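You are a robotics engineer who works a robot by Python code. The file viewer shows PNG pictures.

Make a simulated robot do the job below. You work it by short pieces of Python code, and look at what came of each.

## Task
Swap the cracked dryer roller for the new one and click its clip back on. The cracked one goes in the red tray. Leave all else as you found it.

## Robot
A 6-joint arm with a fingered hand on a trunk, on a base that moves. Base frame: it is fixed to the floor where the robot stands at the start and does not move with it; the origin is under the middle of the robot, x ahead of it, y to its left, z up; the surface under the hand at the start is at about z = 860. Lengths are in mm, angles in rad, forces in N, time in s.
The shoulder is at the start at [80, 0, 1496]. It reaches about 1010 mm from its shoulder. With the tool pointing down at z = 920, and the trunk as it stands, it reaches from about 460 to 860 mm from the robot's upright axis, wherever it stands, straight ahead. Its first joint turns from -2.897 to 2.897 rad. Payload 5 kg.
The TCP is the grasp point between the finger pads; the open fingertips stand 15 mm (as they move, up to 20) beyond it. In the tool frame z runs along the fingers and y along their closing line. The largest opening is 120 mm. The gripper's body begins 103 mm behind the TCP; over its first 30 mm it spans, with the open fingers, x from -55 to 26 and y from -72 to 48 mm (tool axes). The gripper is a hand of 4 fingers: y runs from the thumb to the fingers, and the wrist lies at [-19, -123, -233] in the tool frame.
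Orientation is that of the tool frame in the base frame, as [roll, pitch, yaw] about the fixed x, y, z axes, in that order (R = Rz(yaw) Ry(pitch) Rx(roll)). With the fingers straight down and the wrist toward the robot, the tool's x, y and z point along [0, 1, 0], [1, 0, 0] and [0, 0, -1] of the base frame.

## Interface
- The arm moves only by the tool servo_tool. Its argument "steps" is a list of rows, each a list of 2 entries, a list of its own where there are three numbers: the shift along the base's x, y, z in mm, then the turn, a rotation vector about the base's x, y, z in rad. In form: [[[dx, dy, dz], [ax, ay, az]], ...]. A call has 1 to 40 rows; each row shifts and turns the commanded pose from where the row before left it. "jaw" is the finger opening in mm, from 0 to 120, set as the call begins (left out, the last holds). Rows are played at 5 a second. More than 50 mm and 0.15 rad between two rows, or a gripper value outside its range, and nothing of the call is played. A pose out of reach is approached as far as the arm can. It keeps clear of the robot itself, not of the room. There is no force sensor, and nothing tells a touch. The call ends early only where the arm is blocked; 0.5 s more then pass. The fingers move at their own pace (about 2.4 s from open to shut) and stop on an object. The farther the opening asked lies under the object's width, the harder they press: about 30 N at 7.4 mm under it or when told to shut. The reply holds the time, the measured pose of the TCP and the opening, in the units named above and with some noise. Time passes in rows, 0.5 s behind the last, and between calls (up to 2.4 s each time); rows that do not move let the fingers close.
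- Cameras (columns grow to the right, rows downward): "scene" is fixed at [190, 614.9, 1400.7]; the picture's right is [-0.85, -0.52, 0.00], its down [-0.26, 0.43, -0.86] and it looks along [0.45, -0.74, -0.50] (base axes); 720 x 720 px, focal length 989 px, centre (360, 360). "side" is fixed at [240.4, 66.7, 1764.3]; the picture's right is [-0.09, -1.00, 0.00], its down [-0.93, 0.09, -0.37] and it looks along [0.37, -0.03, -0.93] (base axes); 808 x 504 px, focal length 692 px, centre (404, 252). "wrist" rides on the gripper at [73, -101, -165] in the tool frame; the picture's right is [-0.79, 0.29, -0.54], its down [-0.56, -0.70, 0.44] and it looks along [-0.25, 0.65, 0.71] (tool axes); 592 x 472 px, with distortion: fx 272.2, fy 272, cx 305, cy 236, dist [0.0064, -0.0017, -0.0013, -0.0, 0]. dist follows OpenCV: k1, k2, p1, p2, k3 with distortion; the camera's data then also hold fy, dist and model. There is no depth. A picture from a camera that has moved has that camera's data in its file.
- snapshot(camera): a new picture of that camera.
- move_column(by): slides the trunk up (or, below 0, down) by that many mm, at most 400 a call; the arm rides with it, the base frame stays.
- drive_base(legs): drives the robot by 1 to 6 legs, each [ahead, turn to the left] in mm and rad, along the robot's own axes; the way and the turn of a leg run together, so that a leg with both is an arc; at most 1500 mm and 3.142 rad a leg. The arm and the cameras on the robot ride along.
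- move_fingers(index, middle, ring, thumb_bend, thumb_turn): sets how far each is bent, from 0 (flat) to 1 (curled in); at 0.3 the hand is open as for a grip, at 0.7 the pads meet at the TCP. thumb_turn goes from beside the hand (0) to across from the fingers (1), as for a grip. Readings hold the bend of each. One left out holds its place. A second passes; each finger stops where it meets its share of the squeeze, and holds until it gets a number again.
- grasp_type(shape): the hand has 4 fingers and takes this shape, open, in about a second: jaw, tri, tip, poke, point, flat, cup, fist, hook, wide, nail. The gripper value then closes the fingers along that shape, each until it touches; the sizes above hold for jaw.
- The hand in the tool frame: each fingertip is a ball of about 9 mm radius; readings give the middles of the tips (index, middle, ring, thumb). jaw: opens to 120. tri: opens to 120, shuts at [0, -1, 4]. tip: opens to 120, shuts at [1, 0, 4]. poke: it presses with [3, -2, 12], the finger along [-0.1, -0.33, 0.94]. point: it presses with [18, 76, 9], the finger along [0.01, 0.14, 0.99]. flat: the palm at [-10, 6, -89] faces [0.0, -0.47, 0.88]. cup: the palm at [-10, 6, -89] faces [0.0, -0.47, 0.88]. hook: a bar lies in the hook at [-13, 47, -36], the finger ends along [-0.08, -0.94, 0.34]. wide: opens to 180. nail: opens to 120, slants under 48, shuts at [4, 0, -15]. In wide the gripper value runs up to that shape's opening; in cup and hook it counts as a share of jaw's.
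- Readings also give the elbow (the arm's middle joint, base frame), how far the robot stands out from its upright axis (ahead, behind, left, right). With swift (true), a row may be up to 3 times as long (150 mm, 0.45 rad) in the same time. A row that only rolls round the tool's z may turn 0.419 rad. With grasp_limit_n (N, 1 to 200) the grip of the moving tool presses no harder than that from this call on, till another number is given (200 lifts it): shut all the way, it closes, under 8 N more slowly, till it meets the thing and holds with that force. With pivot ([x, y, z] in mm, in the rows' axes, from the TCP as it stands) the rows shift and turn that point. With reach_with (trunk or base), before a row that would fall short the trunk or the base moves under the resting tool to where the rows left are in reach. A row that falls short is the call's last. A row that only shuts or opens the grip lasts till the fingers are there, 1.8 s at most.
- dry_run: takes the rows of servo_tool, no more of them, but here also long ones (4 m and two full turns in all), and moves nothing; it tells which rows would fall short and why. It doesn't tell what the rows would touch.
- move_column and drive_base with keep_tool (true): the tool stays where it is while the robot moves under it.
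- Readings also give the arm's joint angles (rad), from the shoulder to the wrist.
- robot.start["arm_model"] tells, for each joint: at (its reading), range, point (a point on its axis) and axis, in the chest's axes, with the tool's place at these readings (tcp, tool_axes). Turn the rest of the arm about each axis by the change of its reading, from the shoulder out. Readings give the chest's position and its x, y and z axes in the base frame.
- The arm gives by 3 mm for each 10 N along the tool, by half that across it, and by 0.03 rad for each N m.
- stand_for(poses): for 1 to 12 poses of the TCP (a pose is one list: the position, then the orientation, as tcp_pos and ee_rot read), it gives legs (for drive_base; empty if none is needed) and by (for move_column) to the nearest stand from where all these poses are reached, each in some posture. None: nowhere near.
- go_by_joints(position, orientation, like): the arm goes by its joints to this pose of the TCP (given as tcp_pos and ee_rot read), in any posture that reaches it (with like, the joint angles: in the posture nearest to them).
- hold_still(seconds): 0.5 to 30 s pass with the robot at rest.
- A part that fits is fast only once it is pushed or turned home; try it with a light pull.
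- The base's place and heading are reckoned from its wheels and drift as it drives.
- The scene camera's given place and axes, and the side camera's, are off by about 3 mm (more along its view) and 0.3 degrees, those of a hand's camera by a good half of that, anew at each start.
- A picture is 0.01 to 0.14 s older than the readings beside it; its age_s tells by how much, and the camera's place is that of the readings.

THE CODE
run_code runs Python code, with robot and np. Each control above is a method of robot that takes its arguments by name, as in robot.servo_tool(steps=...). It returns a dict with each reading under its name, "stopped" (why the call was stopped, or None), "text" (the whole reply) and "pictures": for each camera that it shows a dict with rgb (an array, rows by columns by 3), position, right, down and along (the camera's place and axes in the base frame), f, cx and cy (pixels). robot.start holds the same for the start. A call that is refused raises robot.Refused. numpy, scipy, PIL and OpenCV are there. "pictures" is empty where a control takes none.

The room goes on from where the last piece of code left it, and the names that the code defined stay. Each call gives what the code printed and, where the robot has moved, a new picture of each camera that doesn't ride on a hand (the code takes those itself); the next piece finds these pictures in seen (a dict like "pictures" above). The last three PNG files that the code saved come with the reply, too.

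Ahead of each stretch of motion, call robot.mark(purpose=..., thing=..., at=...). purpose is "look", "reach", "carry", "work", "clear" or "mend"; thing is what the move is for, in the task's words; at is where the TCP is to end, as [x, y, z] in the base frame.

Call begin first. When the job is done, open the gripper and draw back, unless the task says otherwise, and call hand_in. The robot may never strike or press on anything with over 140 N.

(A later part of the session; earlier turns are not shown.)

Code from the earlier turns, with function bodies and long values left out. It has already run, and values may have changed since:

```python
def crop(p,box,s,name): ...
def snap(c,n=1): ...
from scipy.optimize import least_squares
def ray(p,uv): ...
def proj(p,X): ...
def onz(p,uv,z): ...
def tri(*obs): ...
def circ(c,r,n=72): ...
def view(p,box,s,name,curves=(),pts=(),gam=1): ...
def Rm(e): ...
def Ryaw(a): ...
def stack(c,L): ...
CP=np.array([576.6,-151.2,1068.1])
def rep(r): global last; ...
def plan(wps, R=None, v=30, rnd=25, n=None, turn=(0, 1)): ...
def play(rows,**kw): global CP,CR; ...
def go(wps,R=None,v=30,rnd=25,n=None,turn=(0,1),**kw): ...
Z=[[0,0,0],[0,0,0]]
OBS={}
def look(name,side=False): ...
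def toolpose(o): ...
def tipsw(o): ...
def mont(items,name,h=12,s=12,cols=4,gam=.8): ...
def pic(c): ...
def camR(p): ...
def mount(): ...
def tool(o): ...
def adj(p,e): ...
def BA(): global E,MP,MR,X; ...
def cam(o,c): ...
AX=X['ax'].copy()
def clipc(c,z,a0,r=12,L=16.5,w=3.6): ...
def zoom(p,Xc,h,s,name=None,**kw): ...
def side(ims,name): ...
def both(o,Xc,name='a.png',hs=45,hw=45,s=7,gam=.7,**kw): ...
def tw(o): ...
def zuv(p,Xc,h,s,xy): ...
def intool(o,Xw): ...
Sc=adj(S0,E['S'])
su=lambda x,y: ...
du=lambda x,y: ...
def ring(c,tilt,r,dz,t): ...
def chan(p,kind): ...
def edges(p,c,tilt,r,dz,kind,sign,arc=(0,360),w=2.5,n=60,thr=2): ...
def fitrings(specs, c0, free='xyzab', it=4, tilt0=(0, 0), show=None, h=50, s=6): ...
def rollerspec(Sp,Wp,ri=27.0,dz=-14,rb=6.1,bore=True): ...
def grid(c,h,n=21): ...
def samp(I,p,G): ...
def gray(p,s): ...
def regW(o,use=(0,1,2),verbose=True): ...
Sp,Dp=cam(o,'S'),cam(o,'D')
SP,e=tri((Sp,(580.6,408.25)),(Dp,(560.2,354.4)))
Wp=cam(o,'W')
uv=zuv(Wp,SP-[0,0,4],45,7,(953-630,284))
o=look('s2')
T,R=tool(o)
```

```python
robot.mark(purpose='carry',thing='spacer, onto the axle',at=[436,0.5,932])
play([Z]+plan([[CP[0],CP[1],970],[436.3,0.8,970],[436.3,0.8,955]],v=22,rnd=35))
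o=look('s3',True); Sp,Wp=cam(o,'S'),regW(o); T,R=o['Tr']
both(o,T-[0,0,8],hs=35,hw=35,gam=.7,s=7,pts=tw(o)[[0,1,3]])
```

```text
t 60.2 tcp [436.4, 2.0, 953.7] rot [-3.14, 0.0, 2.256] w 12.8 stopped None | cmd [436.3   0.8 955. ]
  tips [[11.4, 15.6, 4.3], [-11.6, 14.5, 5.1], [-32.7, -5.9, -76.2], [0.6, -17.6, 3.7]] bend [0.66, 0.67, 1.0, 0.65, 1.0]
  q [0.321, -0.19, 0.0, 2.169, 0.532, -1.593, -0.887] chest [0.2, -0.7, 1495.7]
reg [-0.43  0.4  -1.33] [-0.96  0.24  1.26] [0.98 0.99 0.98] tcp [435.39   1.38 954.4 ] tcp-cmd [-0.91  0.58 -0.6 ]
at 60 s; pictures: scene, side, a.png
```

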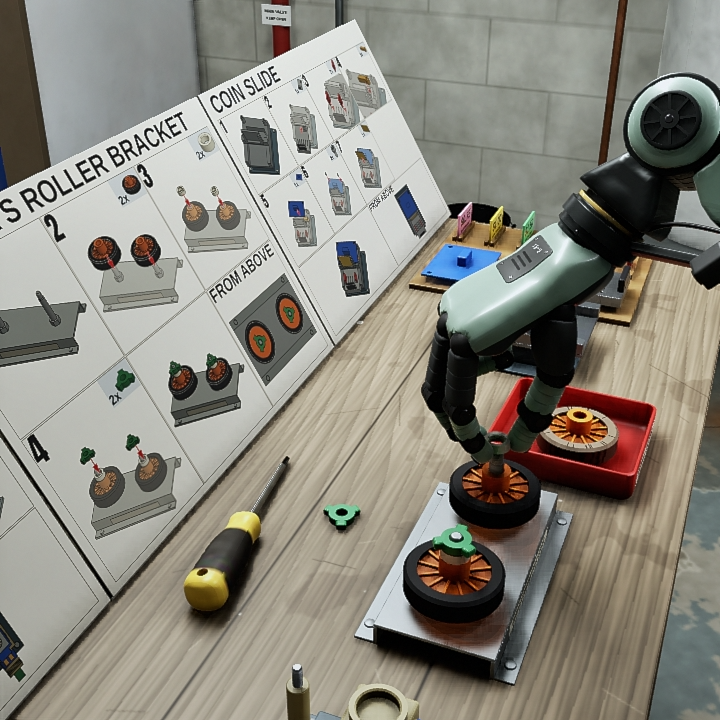

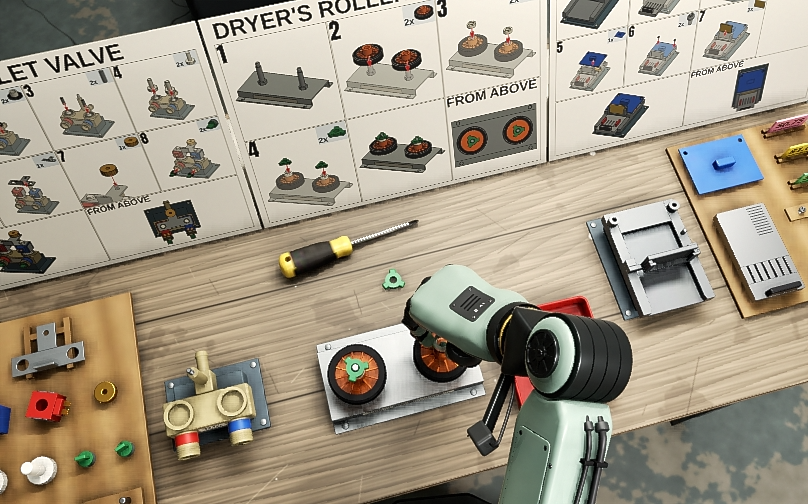

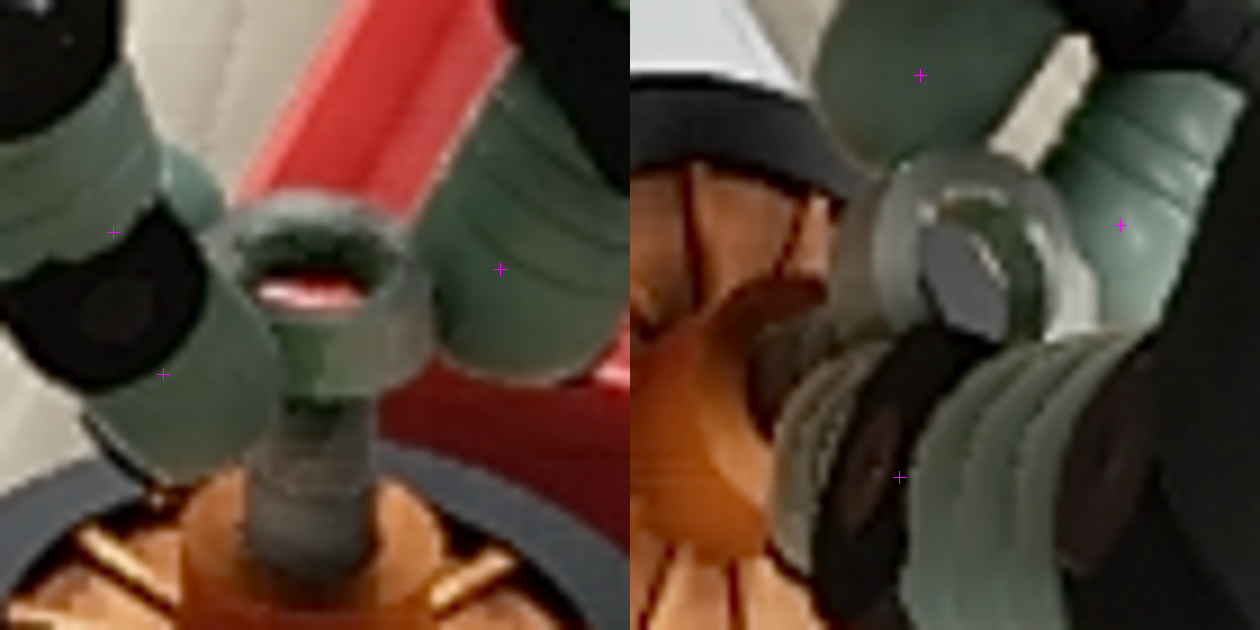

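```python
Xc=T-[0,0,3]
zoom(Sp,Xc,20,26,'a.png',gam=.6); zoom(Wp,Xc,22,24,'b.png',gam=.6)
```

```text
at 60 s; pictures: a.png, b.png
```

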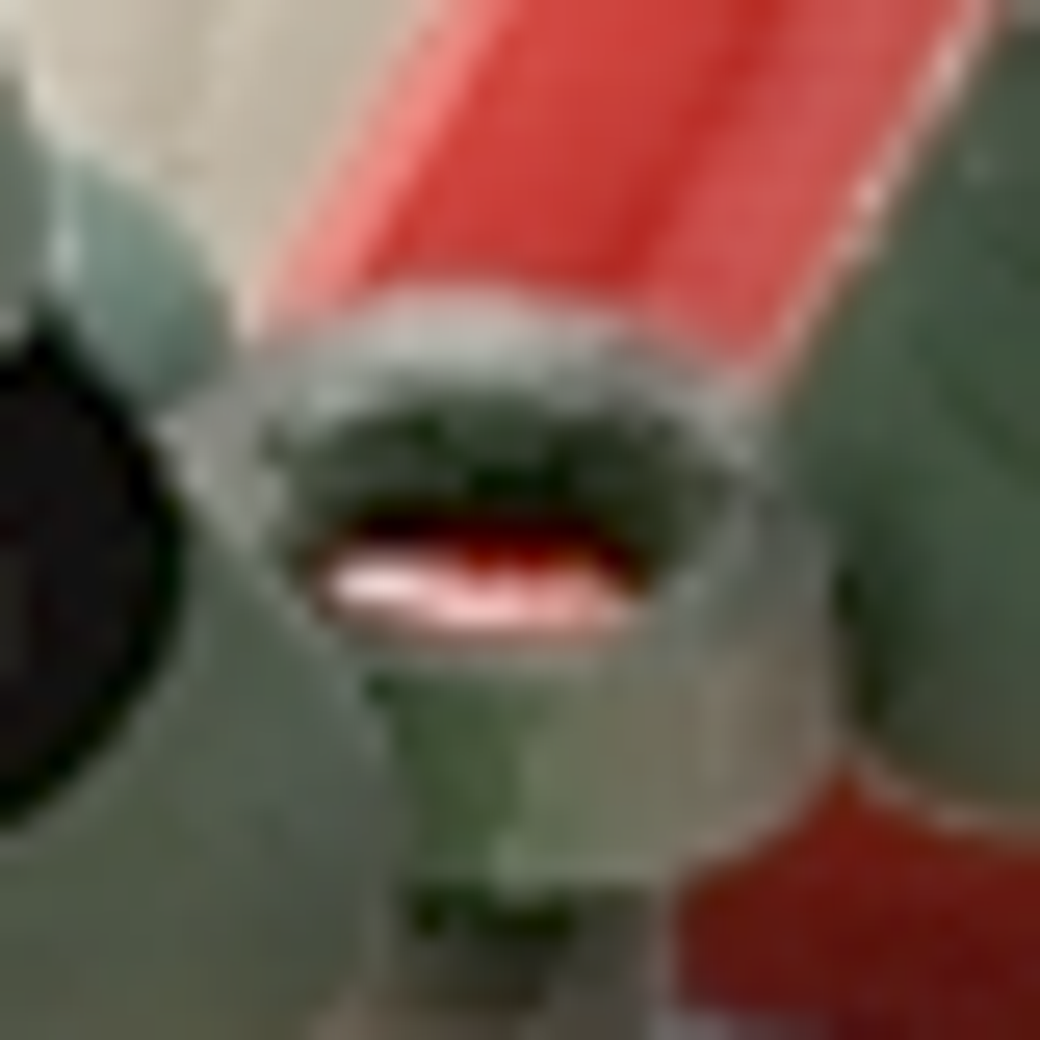

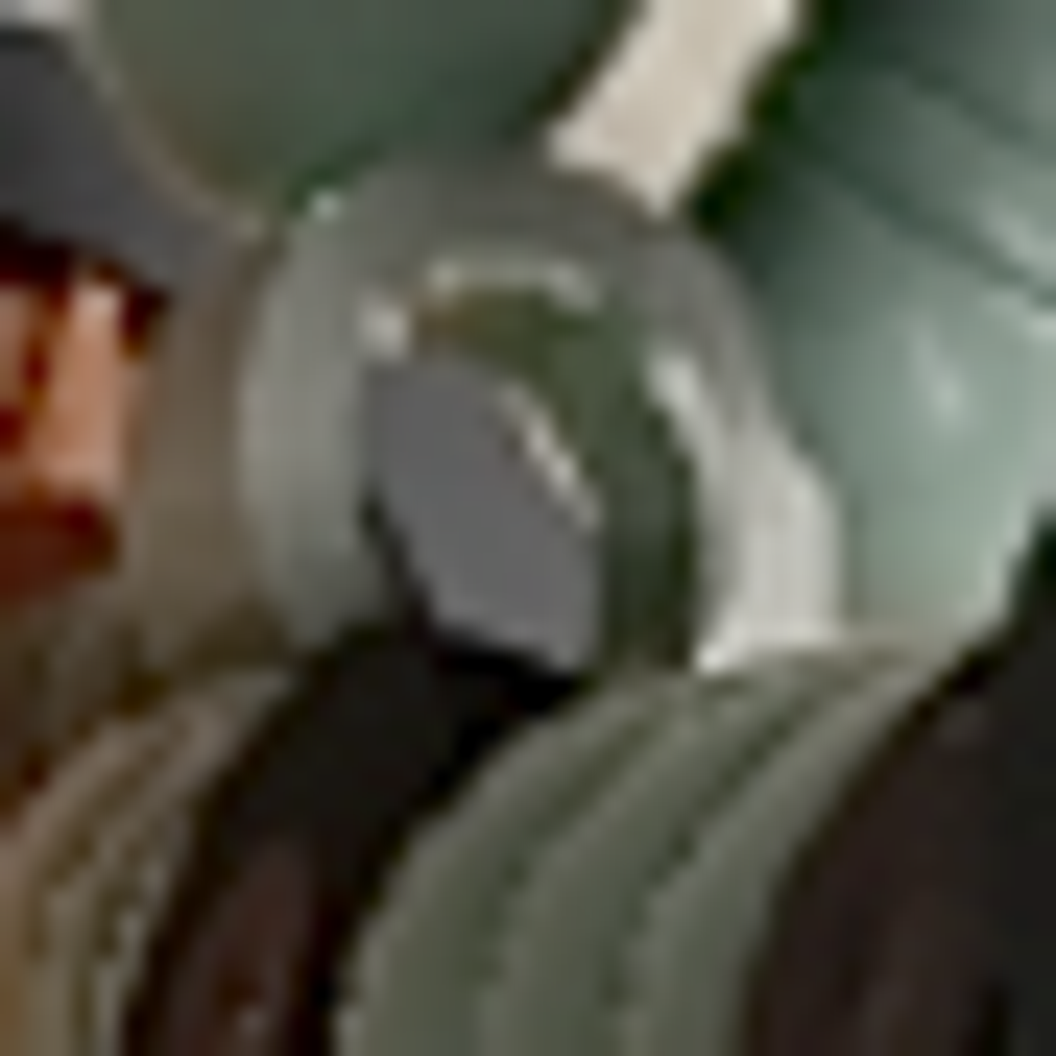

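```python
def fitpts(items,c0,extra0=(),free=5):
    # items: (picture, uv list, fn(extra)->(r,dz))
    t=np.linspace(0,2*np.pi,720)
    def res(x):
        out=[]
        tl=x[3:5] if free==5 else (0,0)
        for p,uvs,fn in items:
            r,dz=fn(x[5:]); q=proj(p,ring(x[:3],tl,r,dz,t)); c=q.mean(0)
            for uv in uvs:
                k=np.linalg.norm(q-uv,axis=1).argmin(); tg=q[(k+1)%719]-q[k-1 if k else 718]; n=np.array([tg[1],-tg[0]]); n/=np.linalg.norm(n)
                out.append((uv-q[k])@n*np.sign(n@(q[k]-c)))
        return np.r_[out,(x[5:]-np.array(extra0))/1.5,x[3:5]*.5]
    so=least_squares(res,np.r_[c0,0,0,extra0],x_scale=np.r_[1,1,1,.05,.05,np.ones(len(extra0))],loss='soft_l1',f_scale=.4); return so.x,so.fun
s_=lambda L:[zuv(Sp,Xc,20,26,q) for q in L]; w_=lambda L:[zuv(Wp,Xc,22,24,q) for q in L]
its=[(Sp,s_([(460,285),(640,325),(250,350),(740,390),(470,680)]),lambda e:(e[0],0)),
(Sp,s_([(600,885),(760,845),(830,765),(480,885)]),lambda e:(e[0],-e[2])),
(Wp,w_([(490,150),(620,190),(740,310),(275,260),(238,420),(255,570)]),lambda e:(e[0],0)),
(Wp,w_([(125,480),(165,300)]),lambda e:(e[0],-e[2])),
(Wp,w_([(480,290),(690,480),(362,450),(400,590),(620,320)]),lambda e:(e[1],0))]
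x,f=fitpts(its,T-[0,0,1.5],(11.3,6.6,8.2)); print(x,x[3:5]*57.3,f)
tt=np.linspace(0,6.29,80); cv=[ring(x[:3],x[3:5],r,dz,tt) for r,dz in ((x[5],0),(x[6],0),(x[5],-x[7]),(x[6],-x[7]))]
print('bottom',ring(x[:3],x[3:5],0,-x[7],np.zeros(1)),'axle',AX)
side([zoom(Sp,Xc,20,16,gam=.6,curves=cv),zoom(Wp,Xc,20,16,gam=.6,curves=cv)],'a.png')
```

```text
[435.04   2.69 953.46   0.03  -0.02  10.56   6.17   7.46] [ 1.9  -0.94] [ 0.66  0.17 -0.12 -0.62  0.12 -0.12  0.1  -0.   -0.06 -0.07 -0.06 -0.19  0.17 -0.2   0.07 -0.46  0.51 -0.18 -0.26 -0.14  0.11  0.42 -0.49 -0.29 -0.49  0.02
 -0.01]
bottom [[435.16   2.94 946.  ]] axle [435.11   0.52 939.41]
at 60 s; pictures: a.png
```

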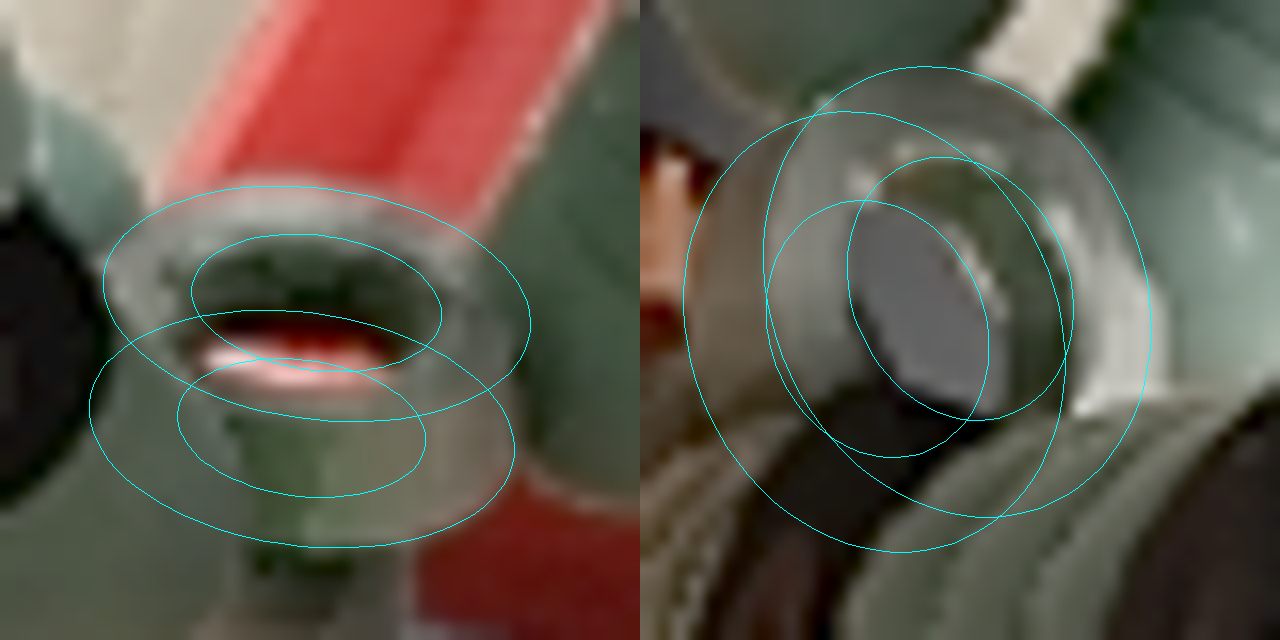

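```python
play([[[0,-1.4,-1],[0,0,0]],[[0,-0.9,-2],[0,0,0]]]+[[[0,0,-2.5],[0,0,0]]]*6)
o=look('s4'); Sp,Wp=cam(o,'S'),regW(o); T,R=o['Tr']
Xc=T-[0,0,3]
c=np.array([AX[0],AX[1],953.46-18]); cv=[circ(c,10.8),circ(c,6.3),circ(c-[0,0,7.6],10.8)]
side([zoom(Sp,Xc,26,12,gam=.6,curves=cv),zoom(Wp,Xc,26,12,gam=.6,curves=cv)],'a.png')
```

```text
t 62.1 tcp [435.9, -1.8, 936.4] rot [-3.14, -0.002, 2.256] w 13.8 stopped None | cmd [436.3  -1.5 937. ]
  tips [[11.1, 15.4, 4.7], [-12.0, 12.2, 4.3], [-32.7, -5.9, -76.2], [0.0, -18.0, 2.2]] bend [0.66, 0.67, 1.0, 0.64, 1.0]
  q [0.33, -0.201, 0.0, 2.122, 0.536, -1.55, -0.923] chest [-0.0, -0.7, 1495.7]
reg [ 0.69  0.66 -0.62] [-0.46  0.86 -0.68] [0.97 0.99 0.98] tcp [435.37  -1.39 936.73] tcp-cmd [-0.93  0.11 -0.27]
at 62 s; pictures: scene, side, a.png
```

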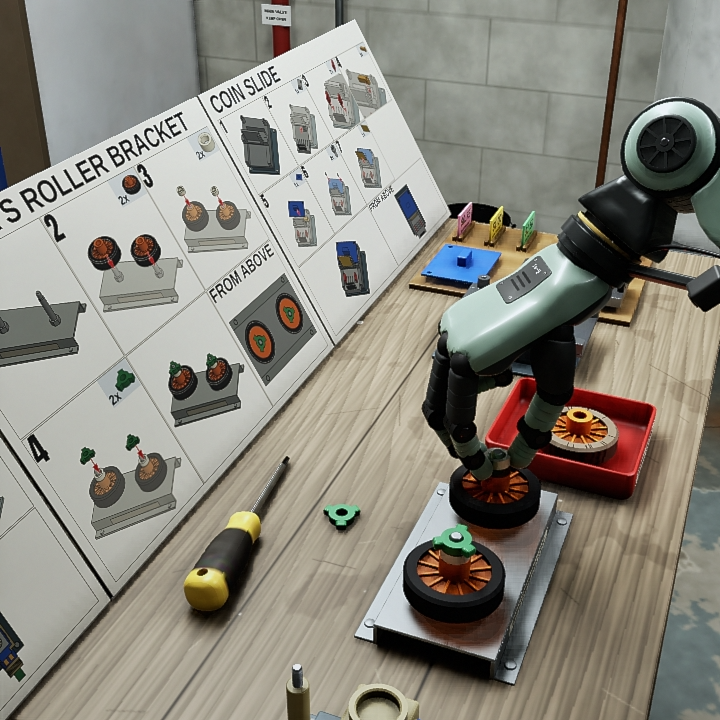

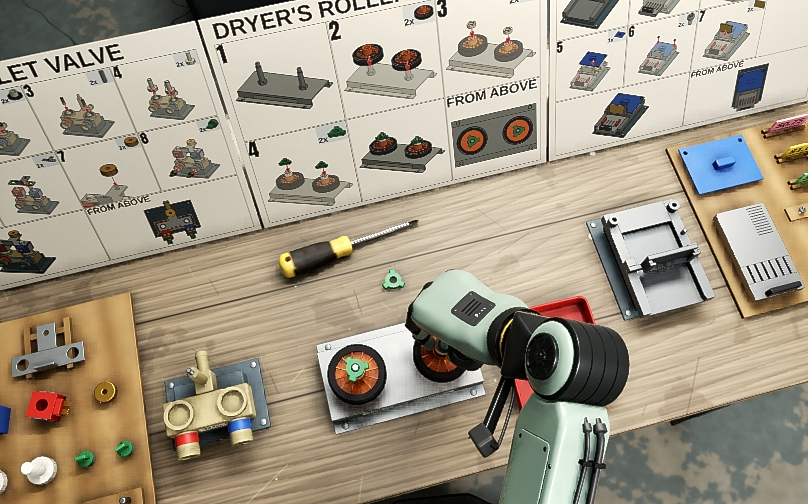

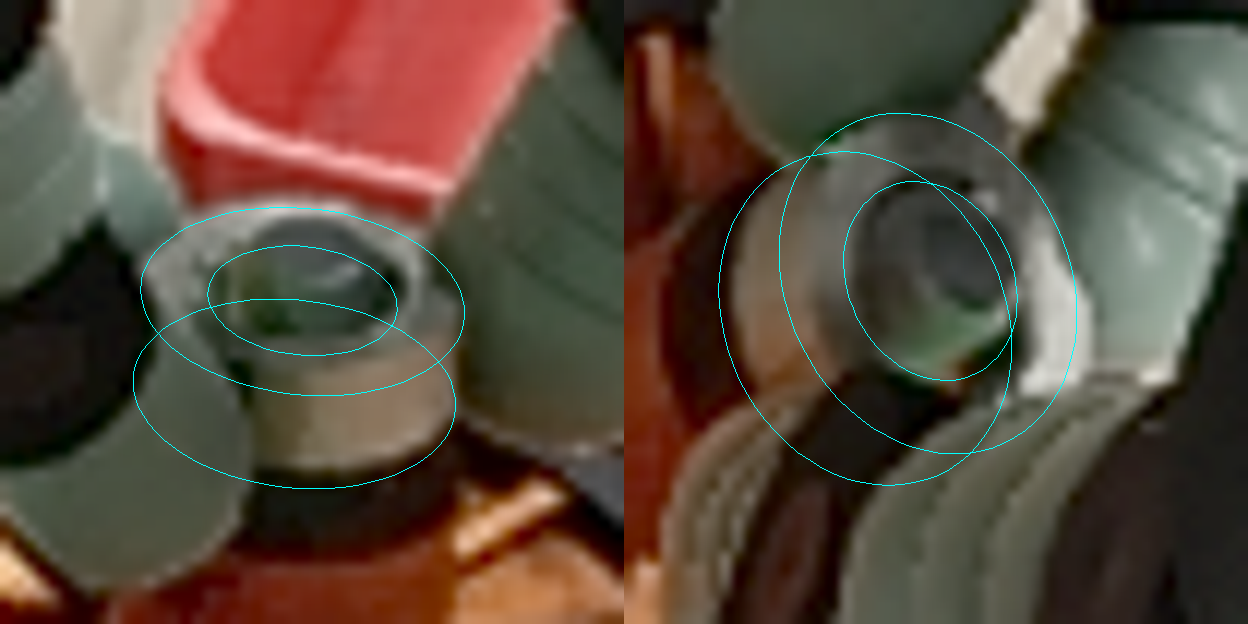

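```python
play([[[0,0.15,-2],[0,0,0]]]*3+[[[0,0,-1.5],[0,0,0]]])
o=look('s5'); Sp,Wp=cam(o,'S'),regW(o); T,R=o['Tr']
Xc=T-[0,0,3]
c=np.array([AX[0],AX[1],929.8]); cv=[circ(c,10.8),circ(c,6.3),circ(c-[0,0,7.9],10.8)]
side([zoom(Sp,Xc,26,12,gam=.6,curves=cv),zoom(Wp,Xc,26,12,gam=.6,curves=cv)],'a.png')
side([zoom(cam(OBS['c7'],'S'),Xc,26,12,gam=.6,curves=cv),zoom(Sp,Xc,26,12,gam=.6)],'b.png')
```

```text
t 63.1 tcp [435.8, -0.9, 930.4] rot [-3.141, 0.001, 2.253] w 14.4 stopped None | cmd [436.3   -1.05 929.5 ]
  tips [[11.1, 15.4, 4.7], [-12.1, 13.1, 4.6], [-32.7, -5.9, -76.2], [0.0, -18.0, 2.2]] bend [0.66, 0.68, 1.0, 0.64, 1.0]
  q [0.33, -0.206, 0.0, 2.107, 0.536, -1.529, -0.932] chest [-0.7, 0.2, 1495.9]
reg [ 0.36  0.48 -0.84] [-0.59  1.04 -0.17] [0.95 0.99 0.98] tcp [435.16  -0.79 929.93] tcp-cmd [-1.14  0.26  0.43]
at 63 s; pictures: scene, side, a.png, b.png
```

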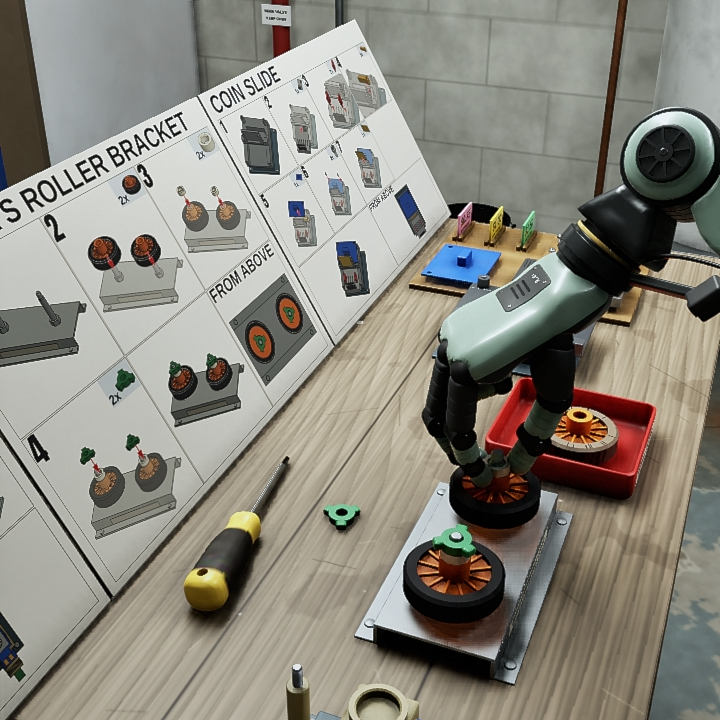

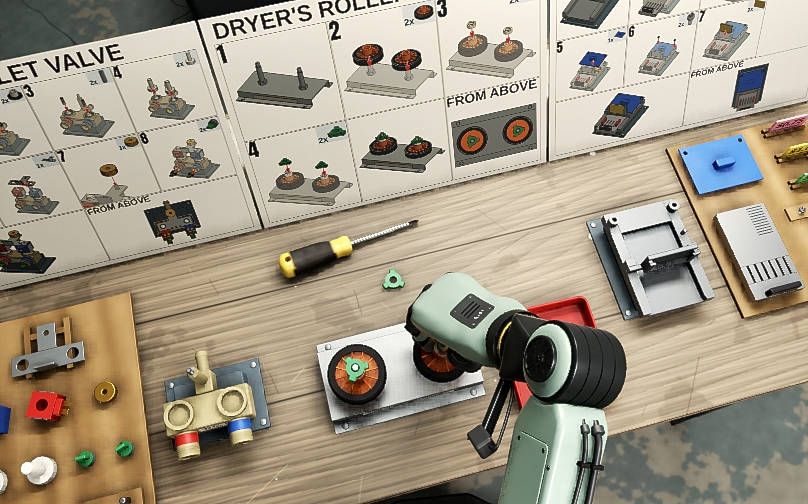

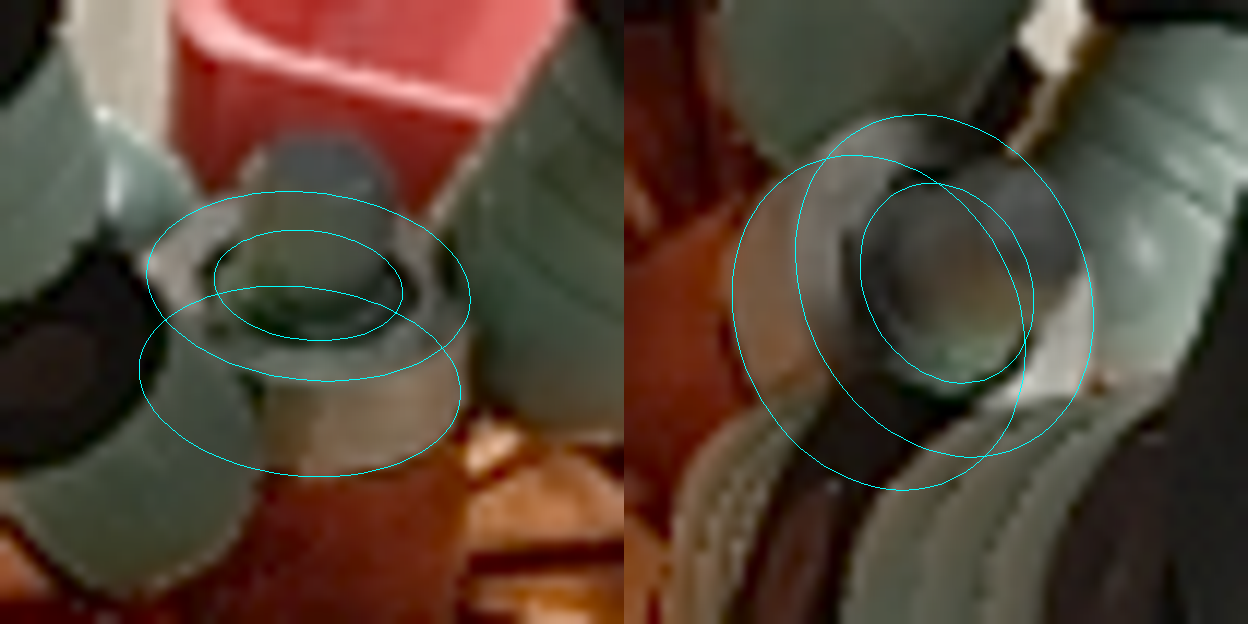

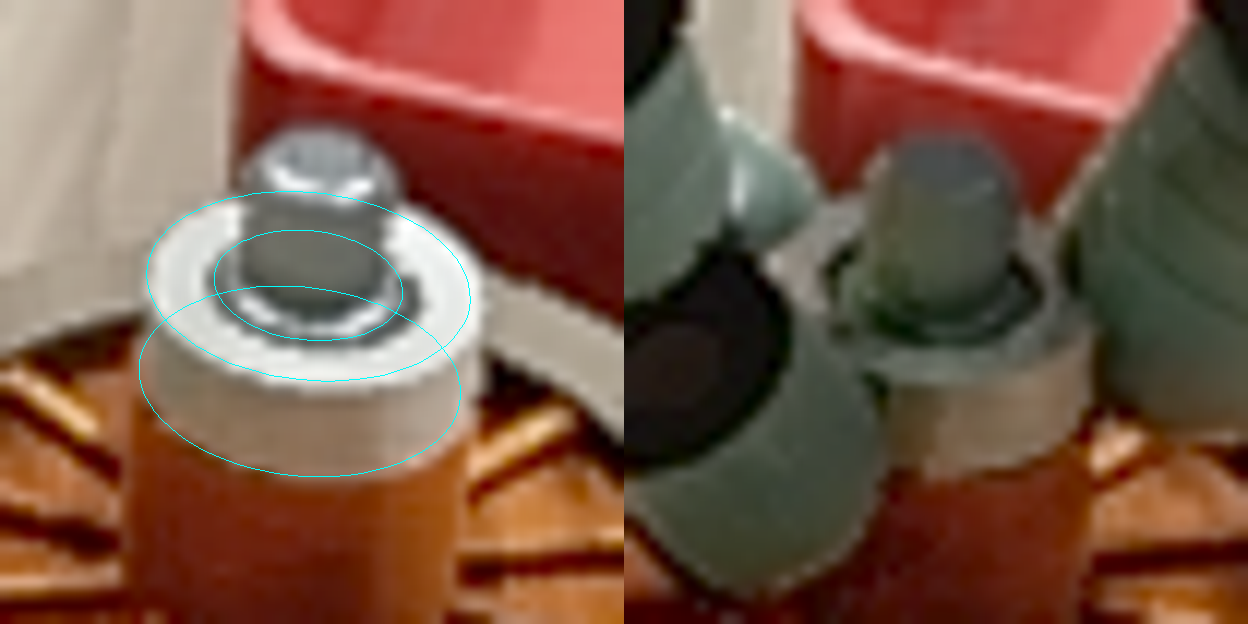

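```python
o=OBS['s3']; Sp,Dp=cam(o,'S'),cam(o,'D'); Wp=cam(OBS['c10'],'W')
c0,e=tri((Sp,(342,513.5)),(Dp,(393.5,279.5))); print(c0,e)
x,st=fitrings([(Sp,5.3,0,'gr',1,(0,360)),(Wp,5.3,0,'gr',1,(0,360))],[c0[0],c0[1],867],free='xyz'); print(x,st)
x,st=fitrings([(Sp,5.3,0,'gr',1,(0,360))],[c0[0],c0[1],867],free='xy'); print(x,st); CL=x[:3]
cv=[clipc(CL,867,5,r=11.5),circ(CL,5.3),circ(CL-[0,0,7],11.5)]
side([zoom(Sp,CL,24,10,gam=.7,curves=cv),zoom(Dp,CL,16,15,gam=.8,curves=cv),zoom(Wp,CL,24,10,gam=.6,curves=cv)],'a.png')
side([zoom(Sp,CL,24,14,gam=.6),zoom(Wp,CL,24,14,gam=.5)],'b.png')
```

```text
[550.9   52.49 863.57] [0.36, 0.36]
[548.91  53.89 867.32   0.     0.  ] [(37, 0.32, 0.37), (60, 0.13, 0.13)]
[550.18  54.16 867.     0.     0.  ] [(35, 0.16, 0.28)]
at 63 s; pictures: a.png, b.png
```

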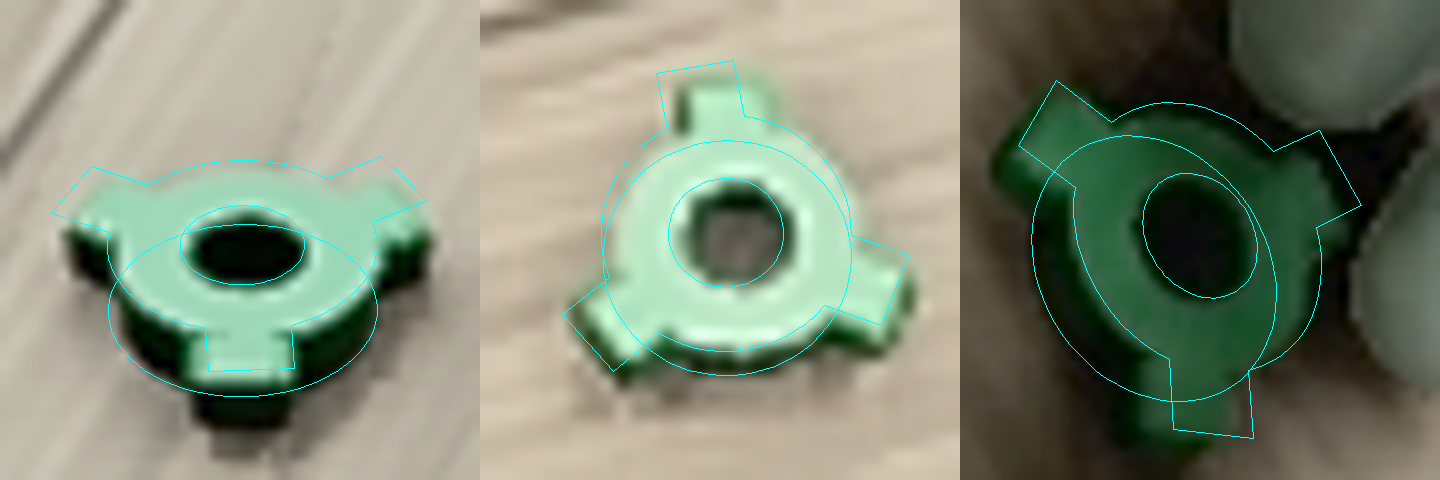

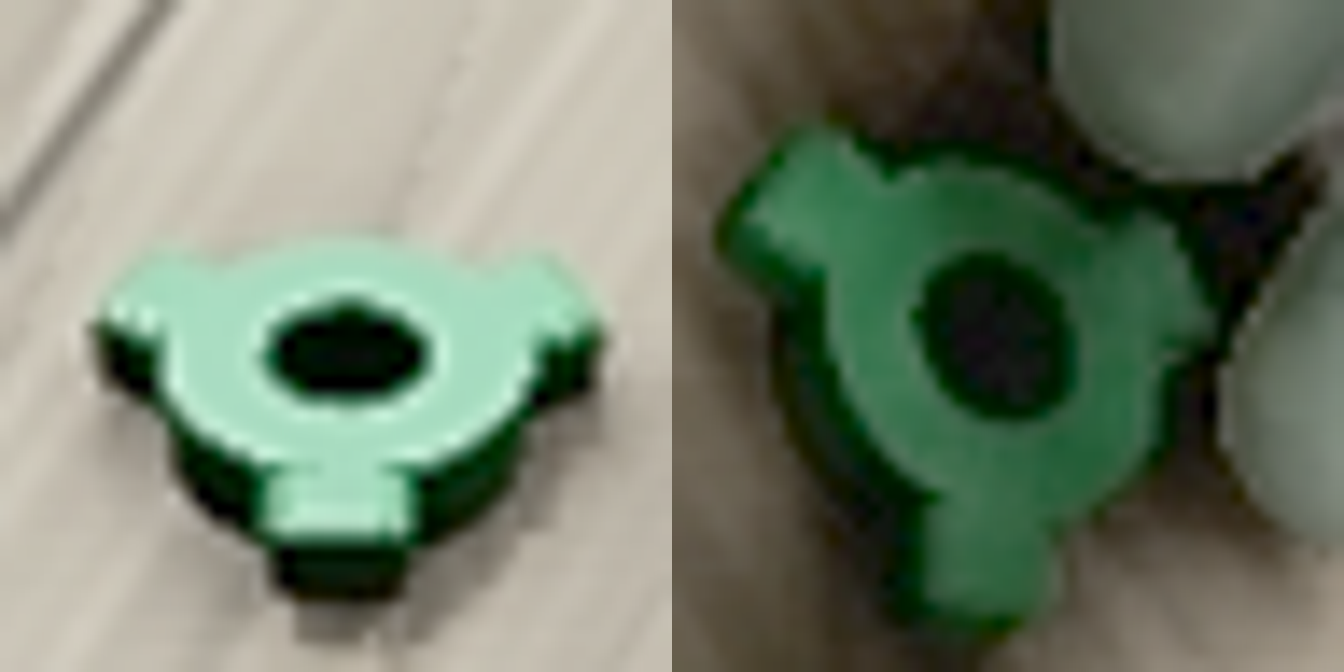

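```python
CL=np.array([550.0,53.5,866.5])
rows=[[[0,0,0.5],[0,0,0]],Z]
CP0=CP.copy(); CP=CP+[0,0,.5]
rows+=plan([[CP[0],CP[1],972],[550.3,53.3,972],[550.3,53.3,890]],Ryaw(1),v=26,rnd=28,turn=(.3,.85)); CP=CP0
r=robot.dry_run(steps=rows+[[[0,0,-18],[0,0,0]]]); print(r['text'])
assert 'every row' in r['text']
robot.mark(purpose='reach',thing='clip',at=[550.3,53.3,874])
play(rows,jaw=42)
o=look('k1',True); T,R=tool(o); print(T)
both(o,CL+[0,0,8],hs=55,hw=55,gam=.6,s=7,pts=tw(o)[[0,1,3]],curves=[clipc(CL,866.5,1,r=11.2)])
zoom(cam(o,'S'),AX-[0,0,15],50,9,'b.png',gam=.7)
```

```text
every row is in reach
fingertips at the last pose, as now bent (base frame): [[565.0, 65.0, 866.0], [563.0, 42.0, 867.0], [545.0, 20.0, 947.0], [532.0, 53.0, 868.0]]
t 68.2 tcp [549.7, 53.4, 888.4] rot [-3.14, -0.005, 1.592] w 41.5 stopped None | cmd [550.3  53.3 890. ]
  tips [[11.5, 29.6, 4.9], [-12.1, 29.8, 4.1], [-33.7, -8.5, -65.8], [0.3, -31.3, 3.3]] bend [0.56, 0.56, 0.95, 0.56, 1.0]
  q [-0.086, -0.073, 0.0, 1.861, -0.038, -1.141, 0.072] chest [-0.2, 0.1, 1495.8]
[549.77  53.15 889.33]
at 68 s; pictures: scene, side, a.png, b.png
```

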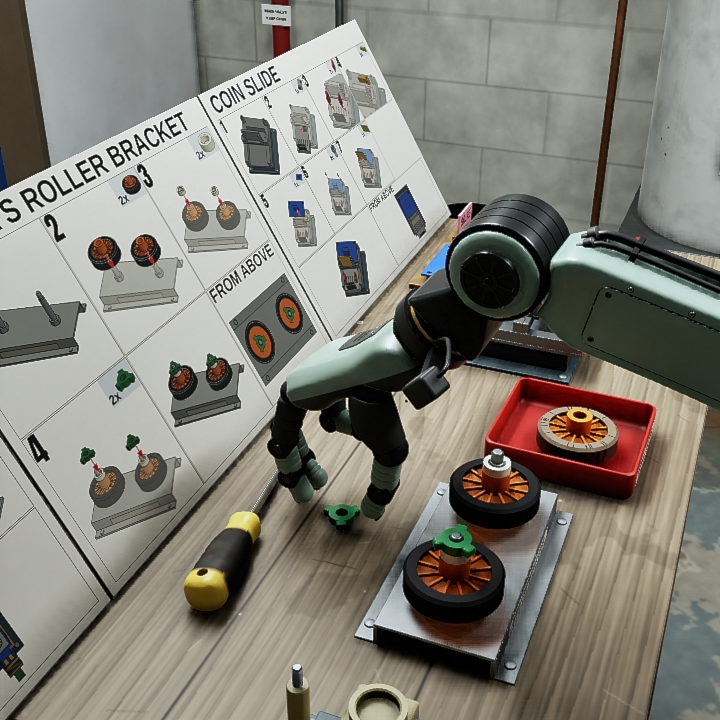

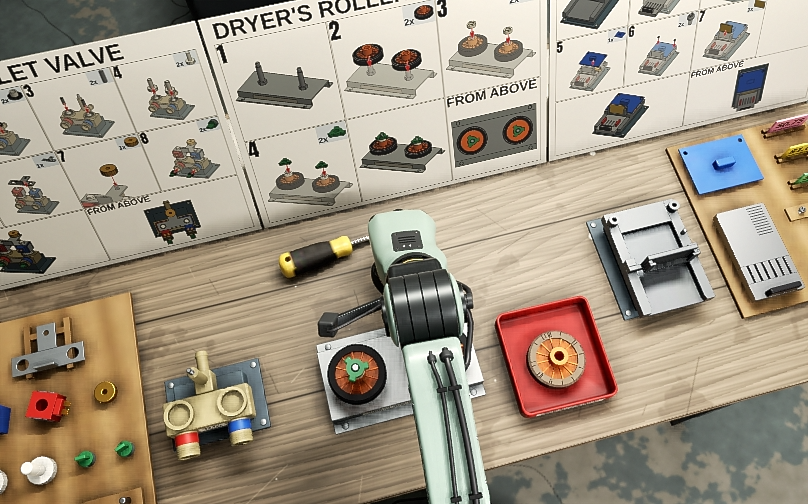

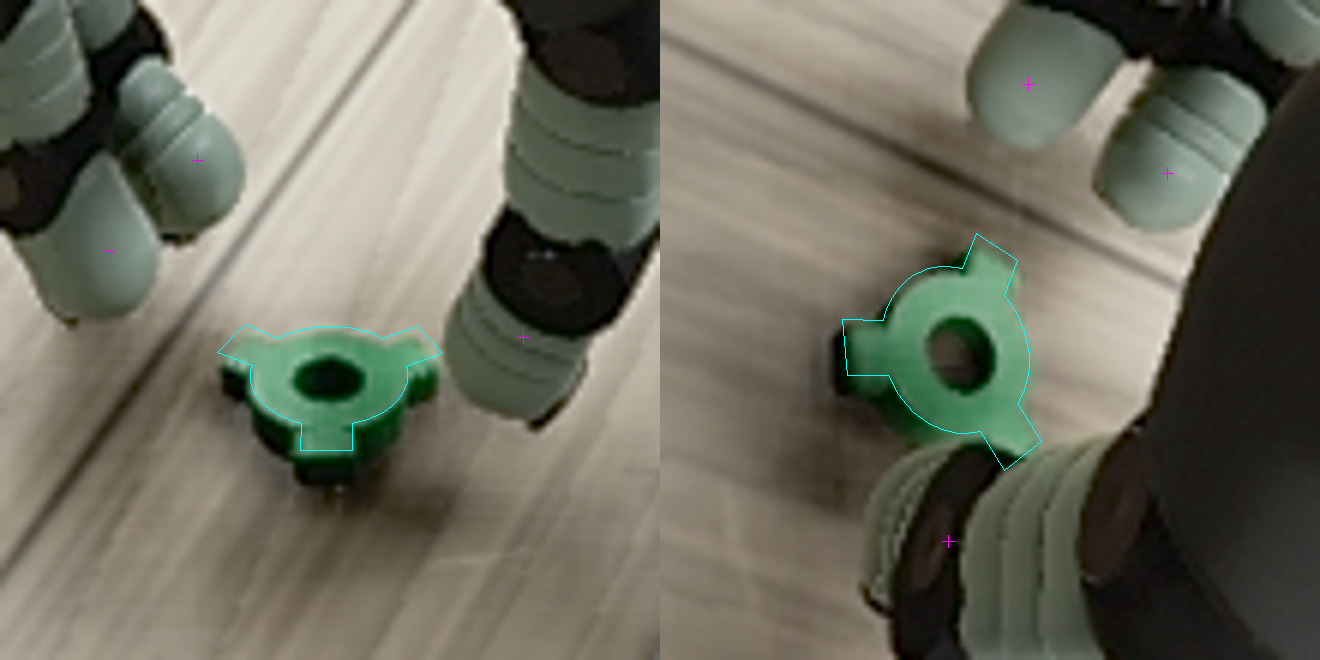

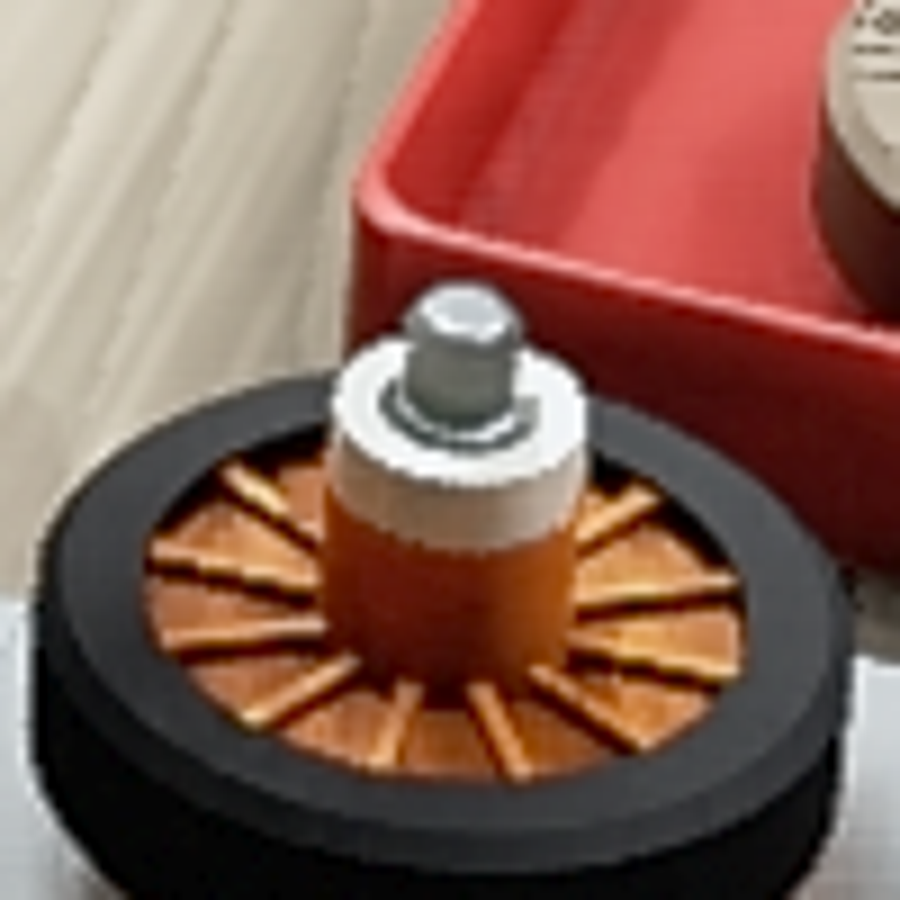

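```python
go([[549.6,53.4,874.6]],v=7,jaw=36)
o=look('k2')
play([Z,Z,Z,Z,Z],jaw=0,grasp_limit_n=5)
o=look('k3'); T,R=tool(o); print(T)
both(OBS['k2'],CL,'a.png',hs=35,hw=35,gam=.55,s=7)
both(o,CL,'b.png',hs=35,hw=35,gam=.55,s=7,pts=tw(o)[[0,1,3]])
```

```text
t 69.5 tcp [549.0, 54.4, 874.4] rot [-3.14, -0.005, 1.592] w 37.0 stopped None | cmd [549.6  53.4 874.6]
  tips [[10.8, 26.8, 4.5], [-12.2, 27.1, 4.5], [-33.7, -8.5, -65.8], [0.9, -27.5, 2.8]] bend [0.58, 0.58, 0.95, 0.58, 1.0]
  q [-0.087, -0.079, 0.0, 1.824, -0.04, -1.1, 0.075] chest [-0.6, 0.1, 1495.8]
t 71.8 tcp [548.7, 54.2, 876.1] rot [3.141, -0.005, 1.592] w 5.7 stopped None | cmd [549.6  53.4 874.6]
  tips [[11.2, 8.0, 5.4], [-11.1, 10.5, 5.6], [-33.3, -7.9, -72.3], [-0.4, -20.3, 4.3]] bend [0.69, 0.69, 0.99, 0.64, 1.0]
  q [-0.087, -0.079, 0.0, 1.826, -0.04, -1.101, 0.077] chest [-0.8, 0.1, 1495.8]
[549.25  53.56 875.76]
at 72 s; pictures: scene, side, a.png, b.png
```

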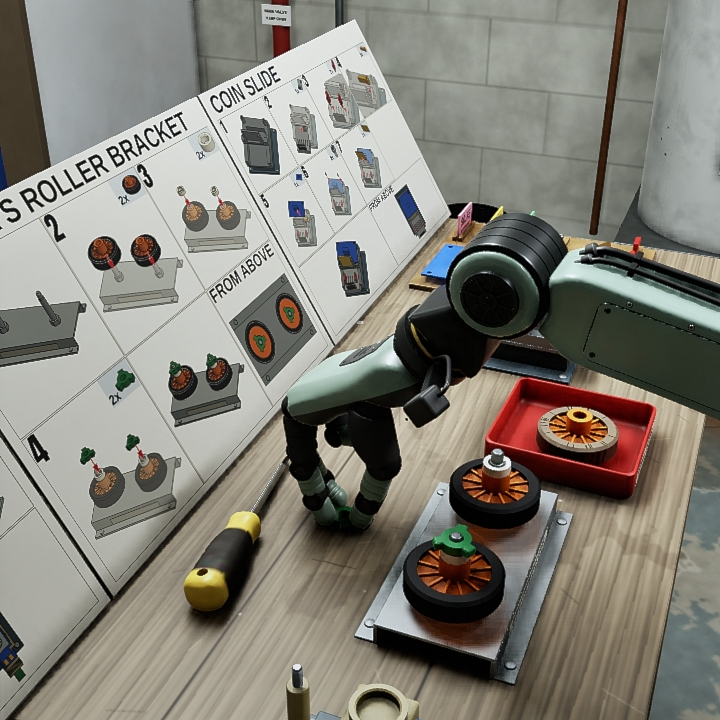

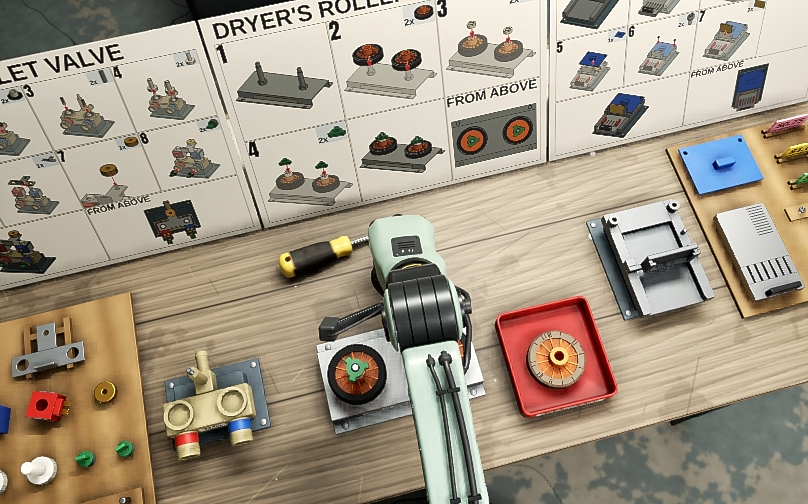

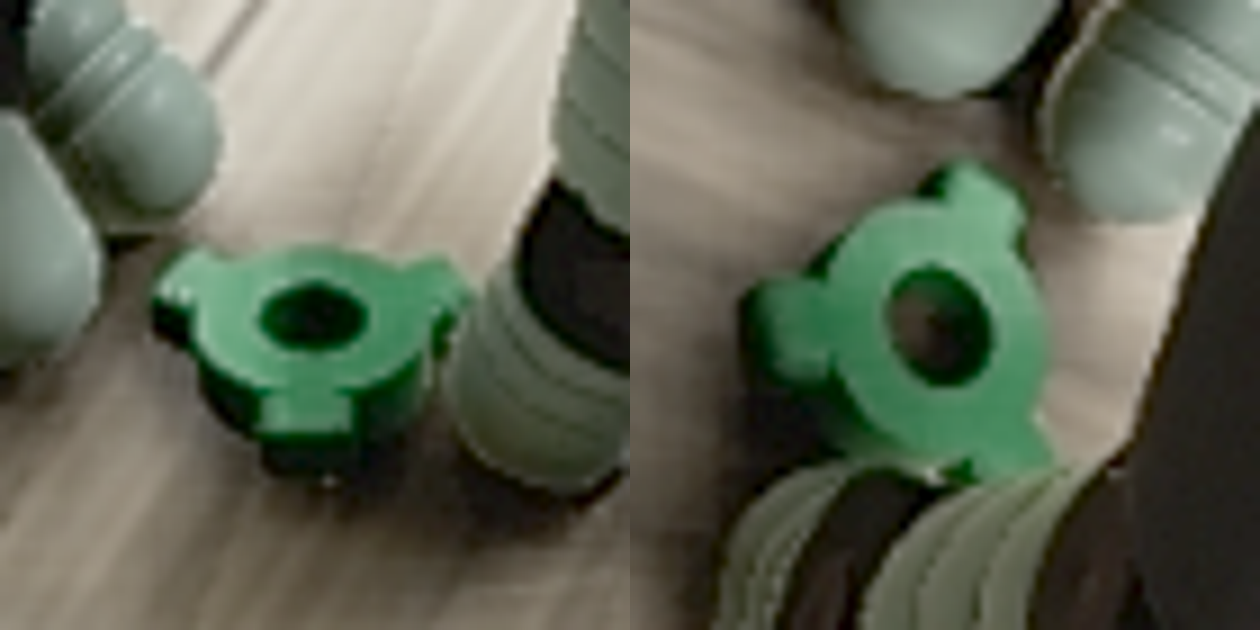

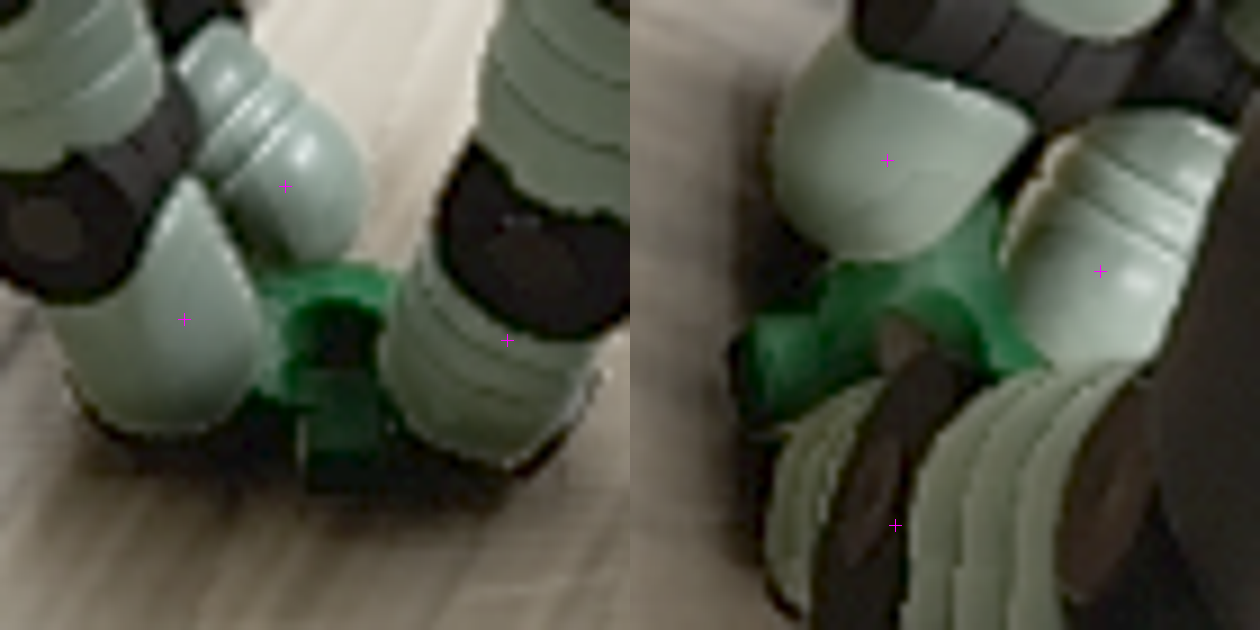

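```python
robot.mark(purpose='carry',thing='clip, back to the axle',at=[436,0,955])
play([[[0,0,3],[0,0,0]],[[0,0,4],[0,0,0]],[[0,0,3],[0,0,0]]])
o=look('k4'); T,R=tool(o); print(T)
both(o,T-[0,0,10],'b.png',hs=35,hw=35,gam=.55,s=7,pts=tw(o)[[0,1,3]])
```

```text
t 72.9 tcp [548.9, 54.4, 883.1] rot [3.141, -0.005, 1.592] w 0.0 stopped None | cmd [549.6  53.4 884.6]
  tips [[10.3, 3.8, 4.2], [-11.1, 5.9, 5.1], [-33.1, -7.9, -69.3], [0.6, -12.2, 3.2]] bend [0.7, 0.71, 0.97, 0.68, 1.0]
  q [-0.087, -0.077, 0.0, 1.847, -0.04, -1.124, 0.075] chest [-0.3, 0.1, 1495.8]
[549.41  54.73 883.66]
at 73 s; pictures: scene, side, b.png
```

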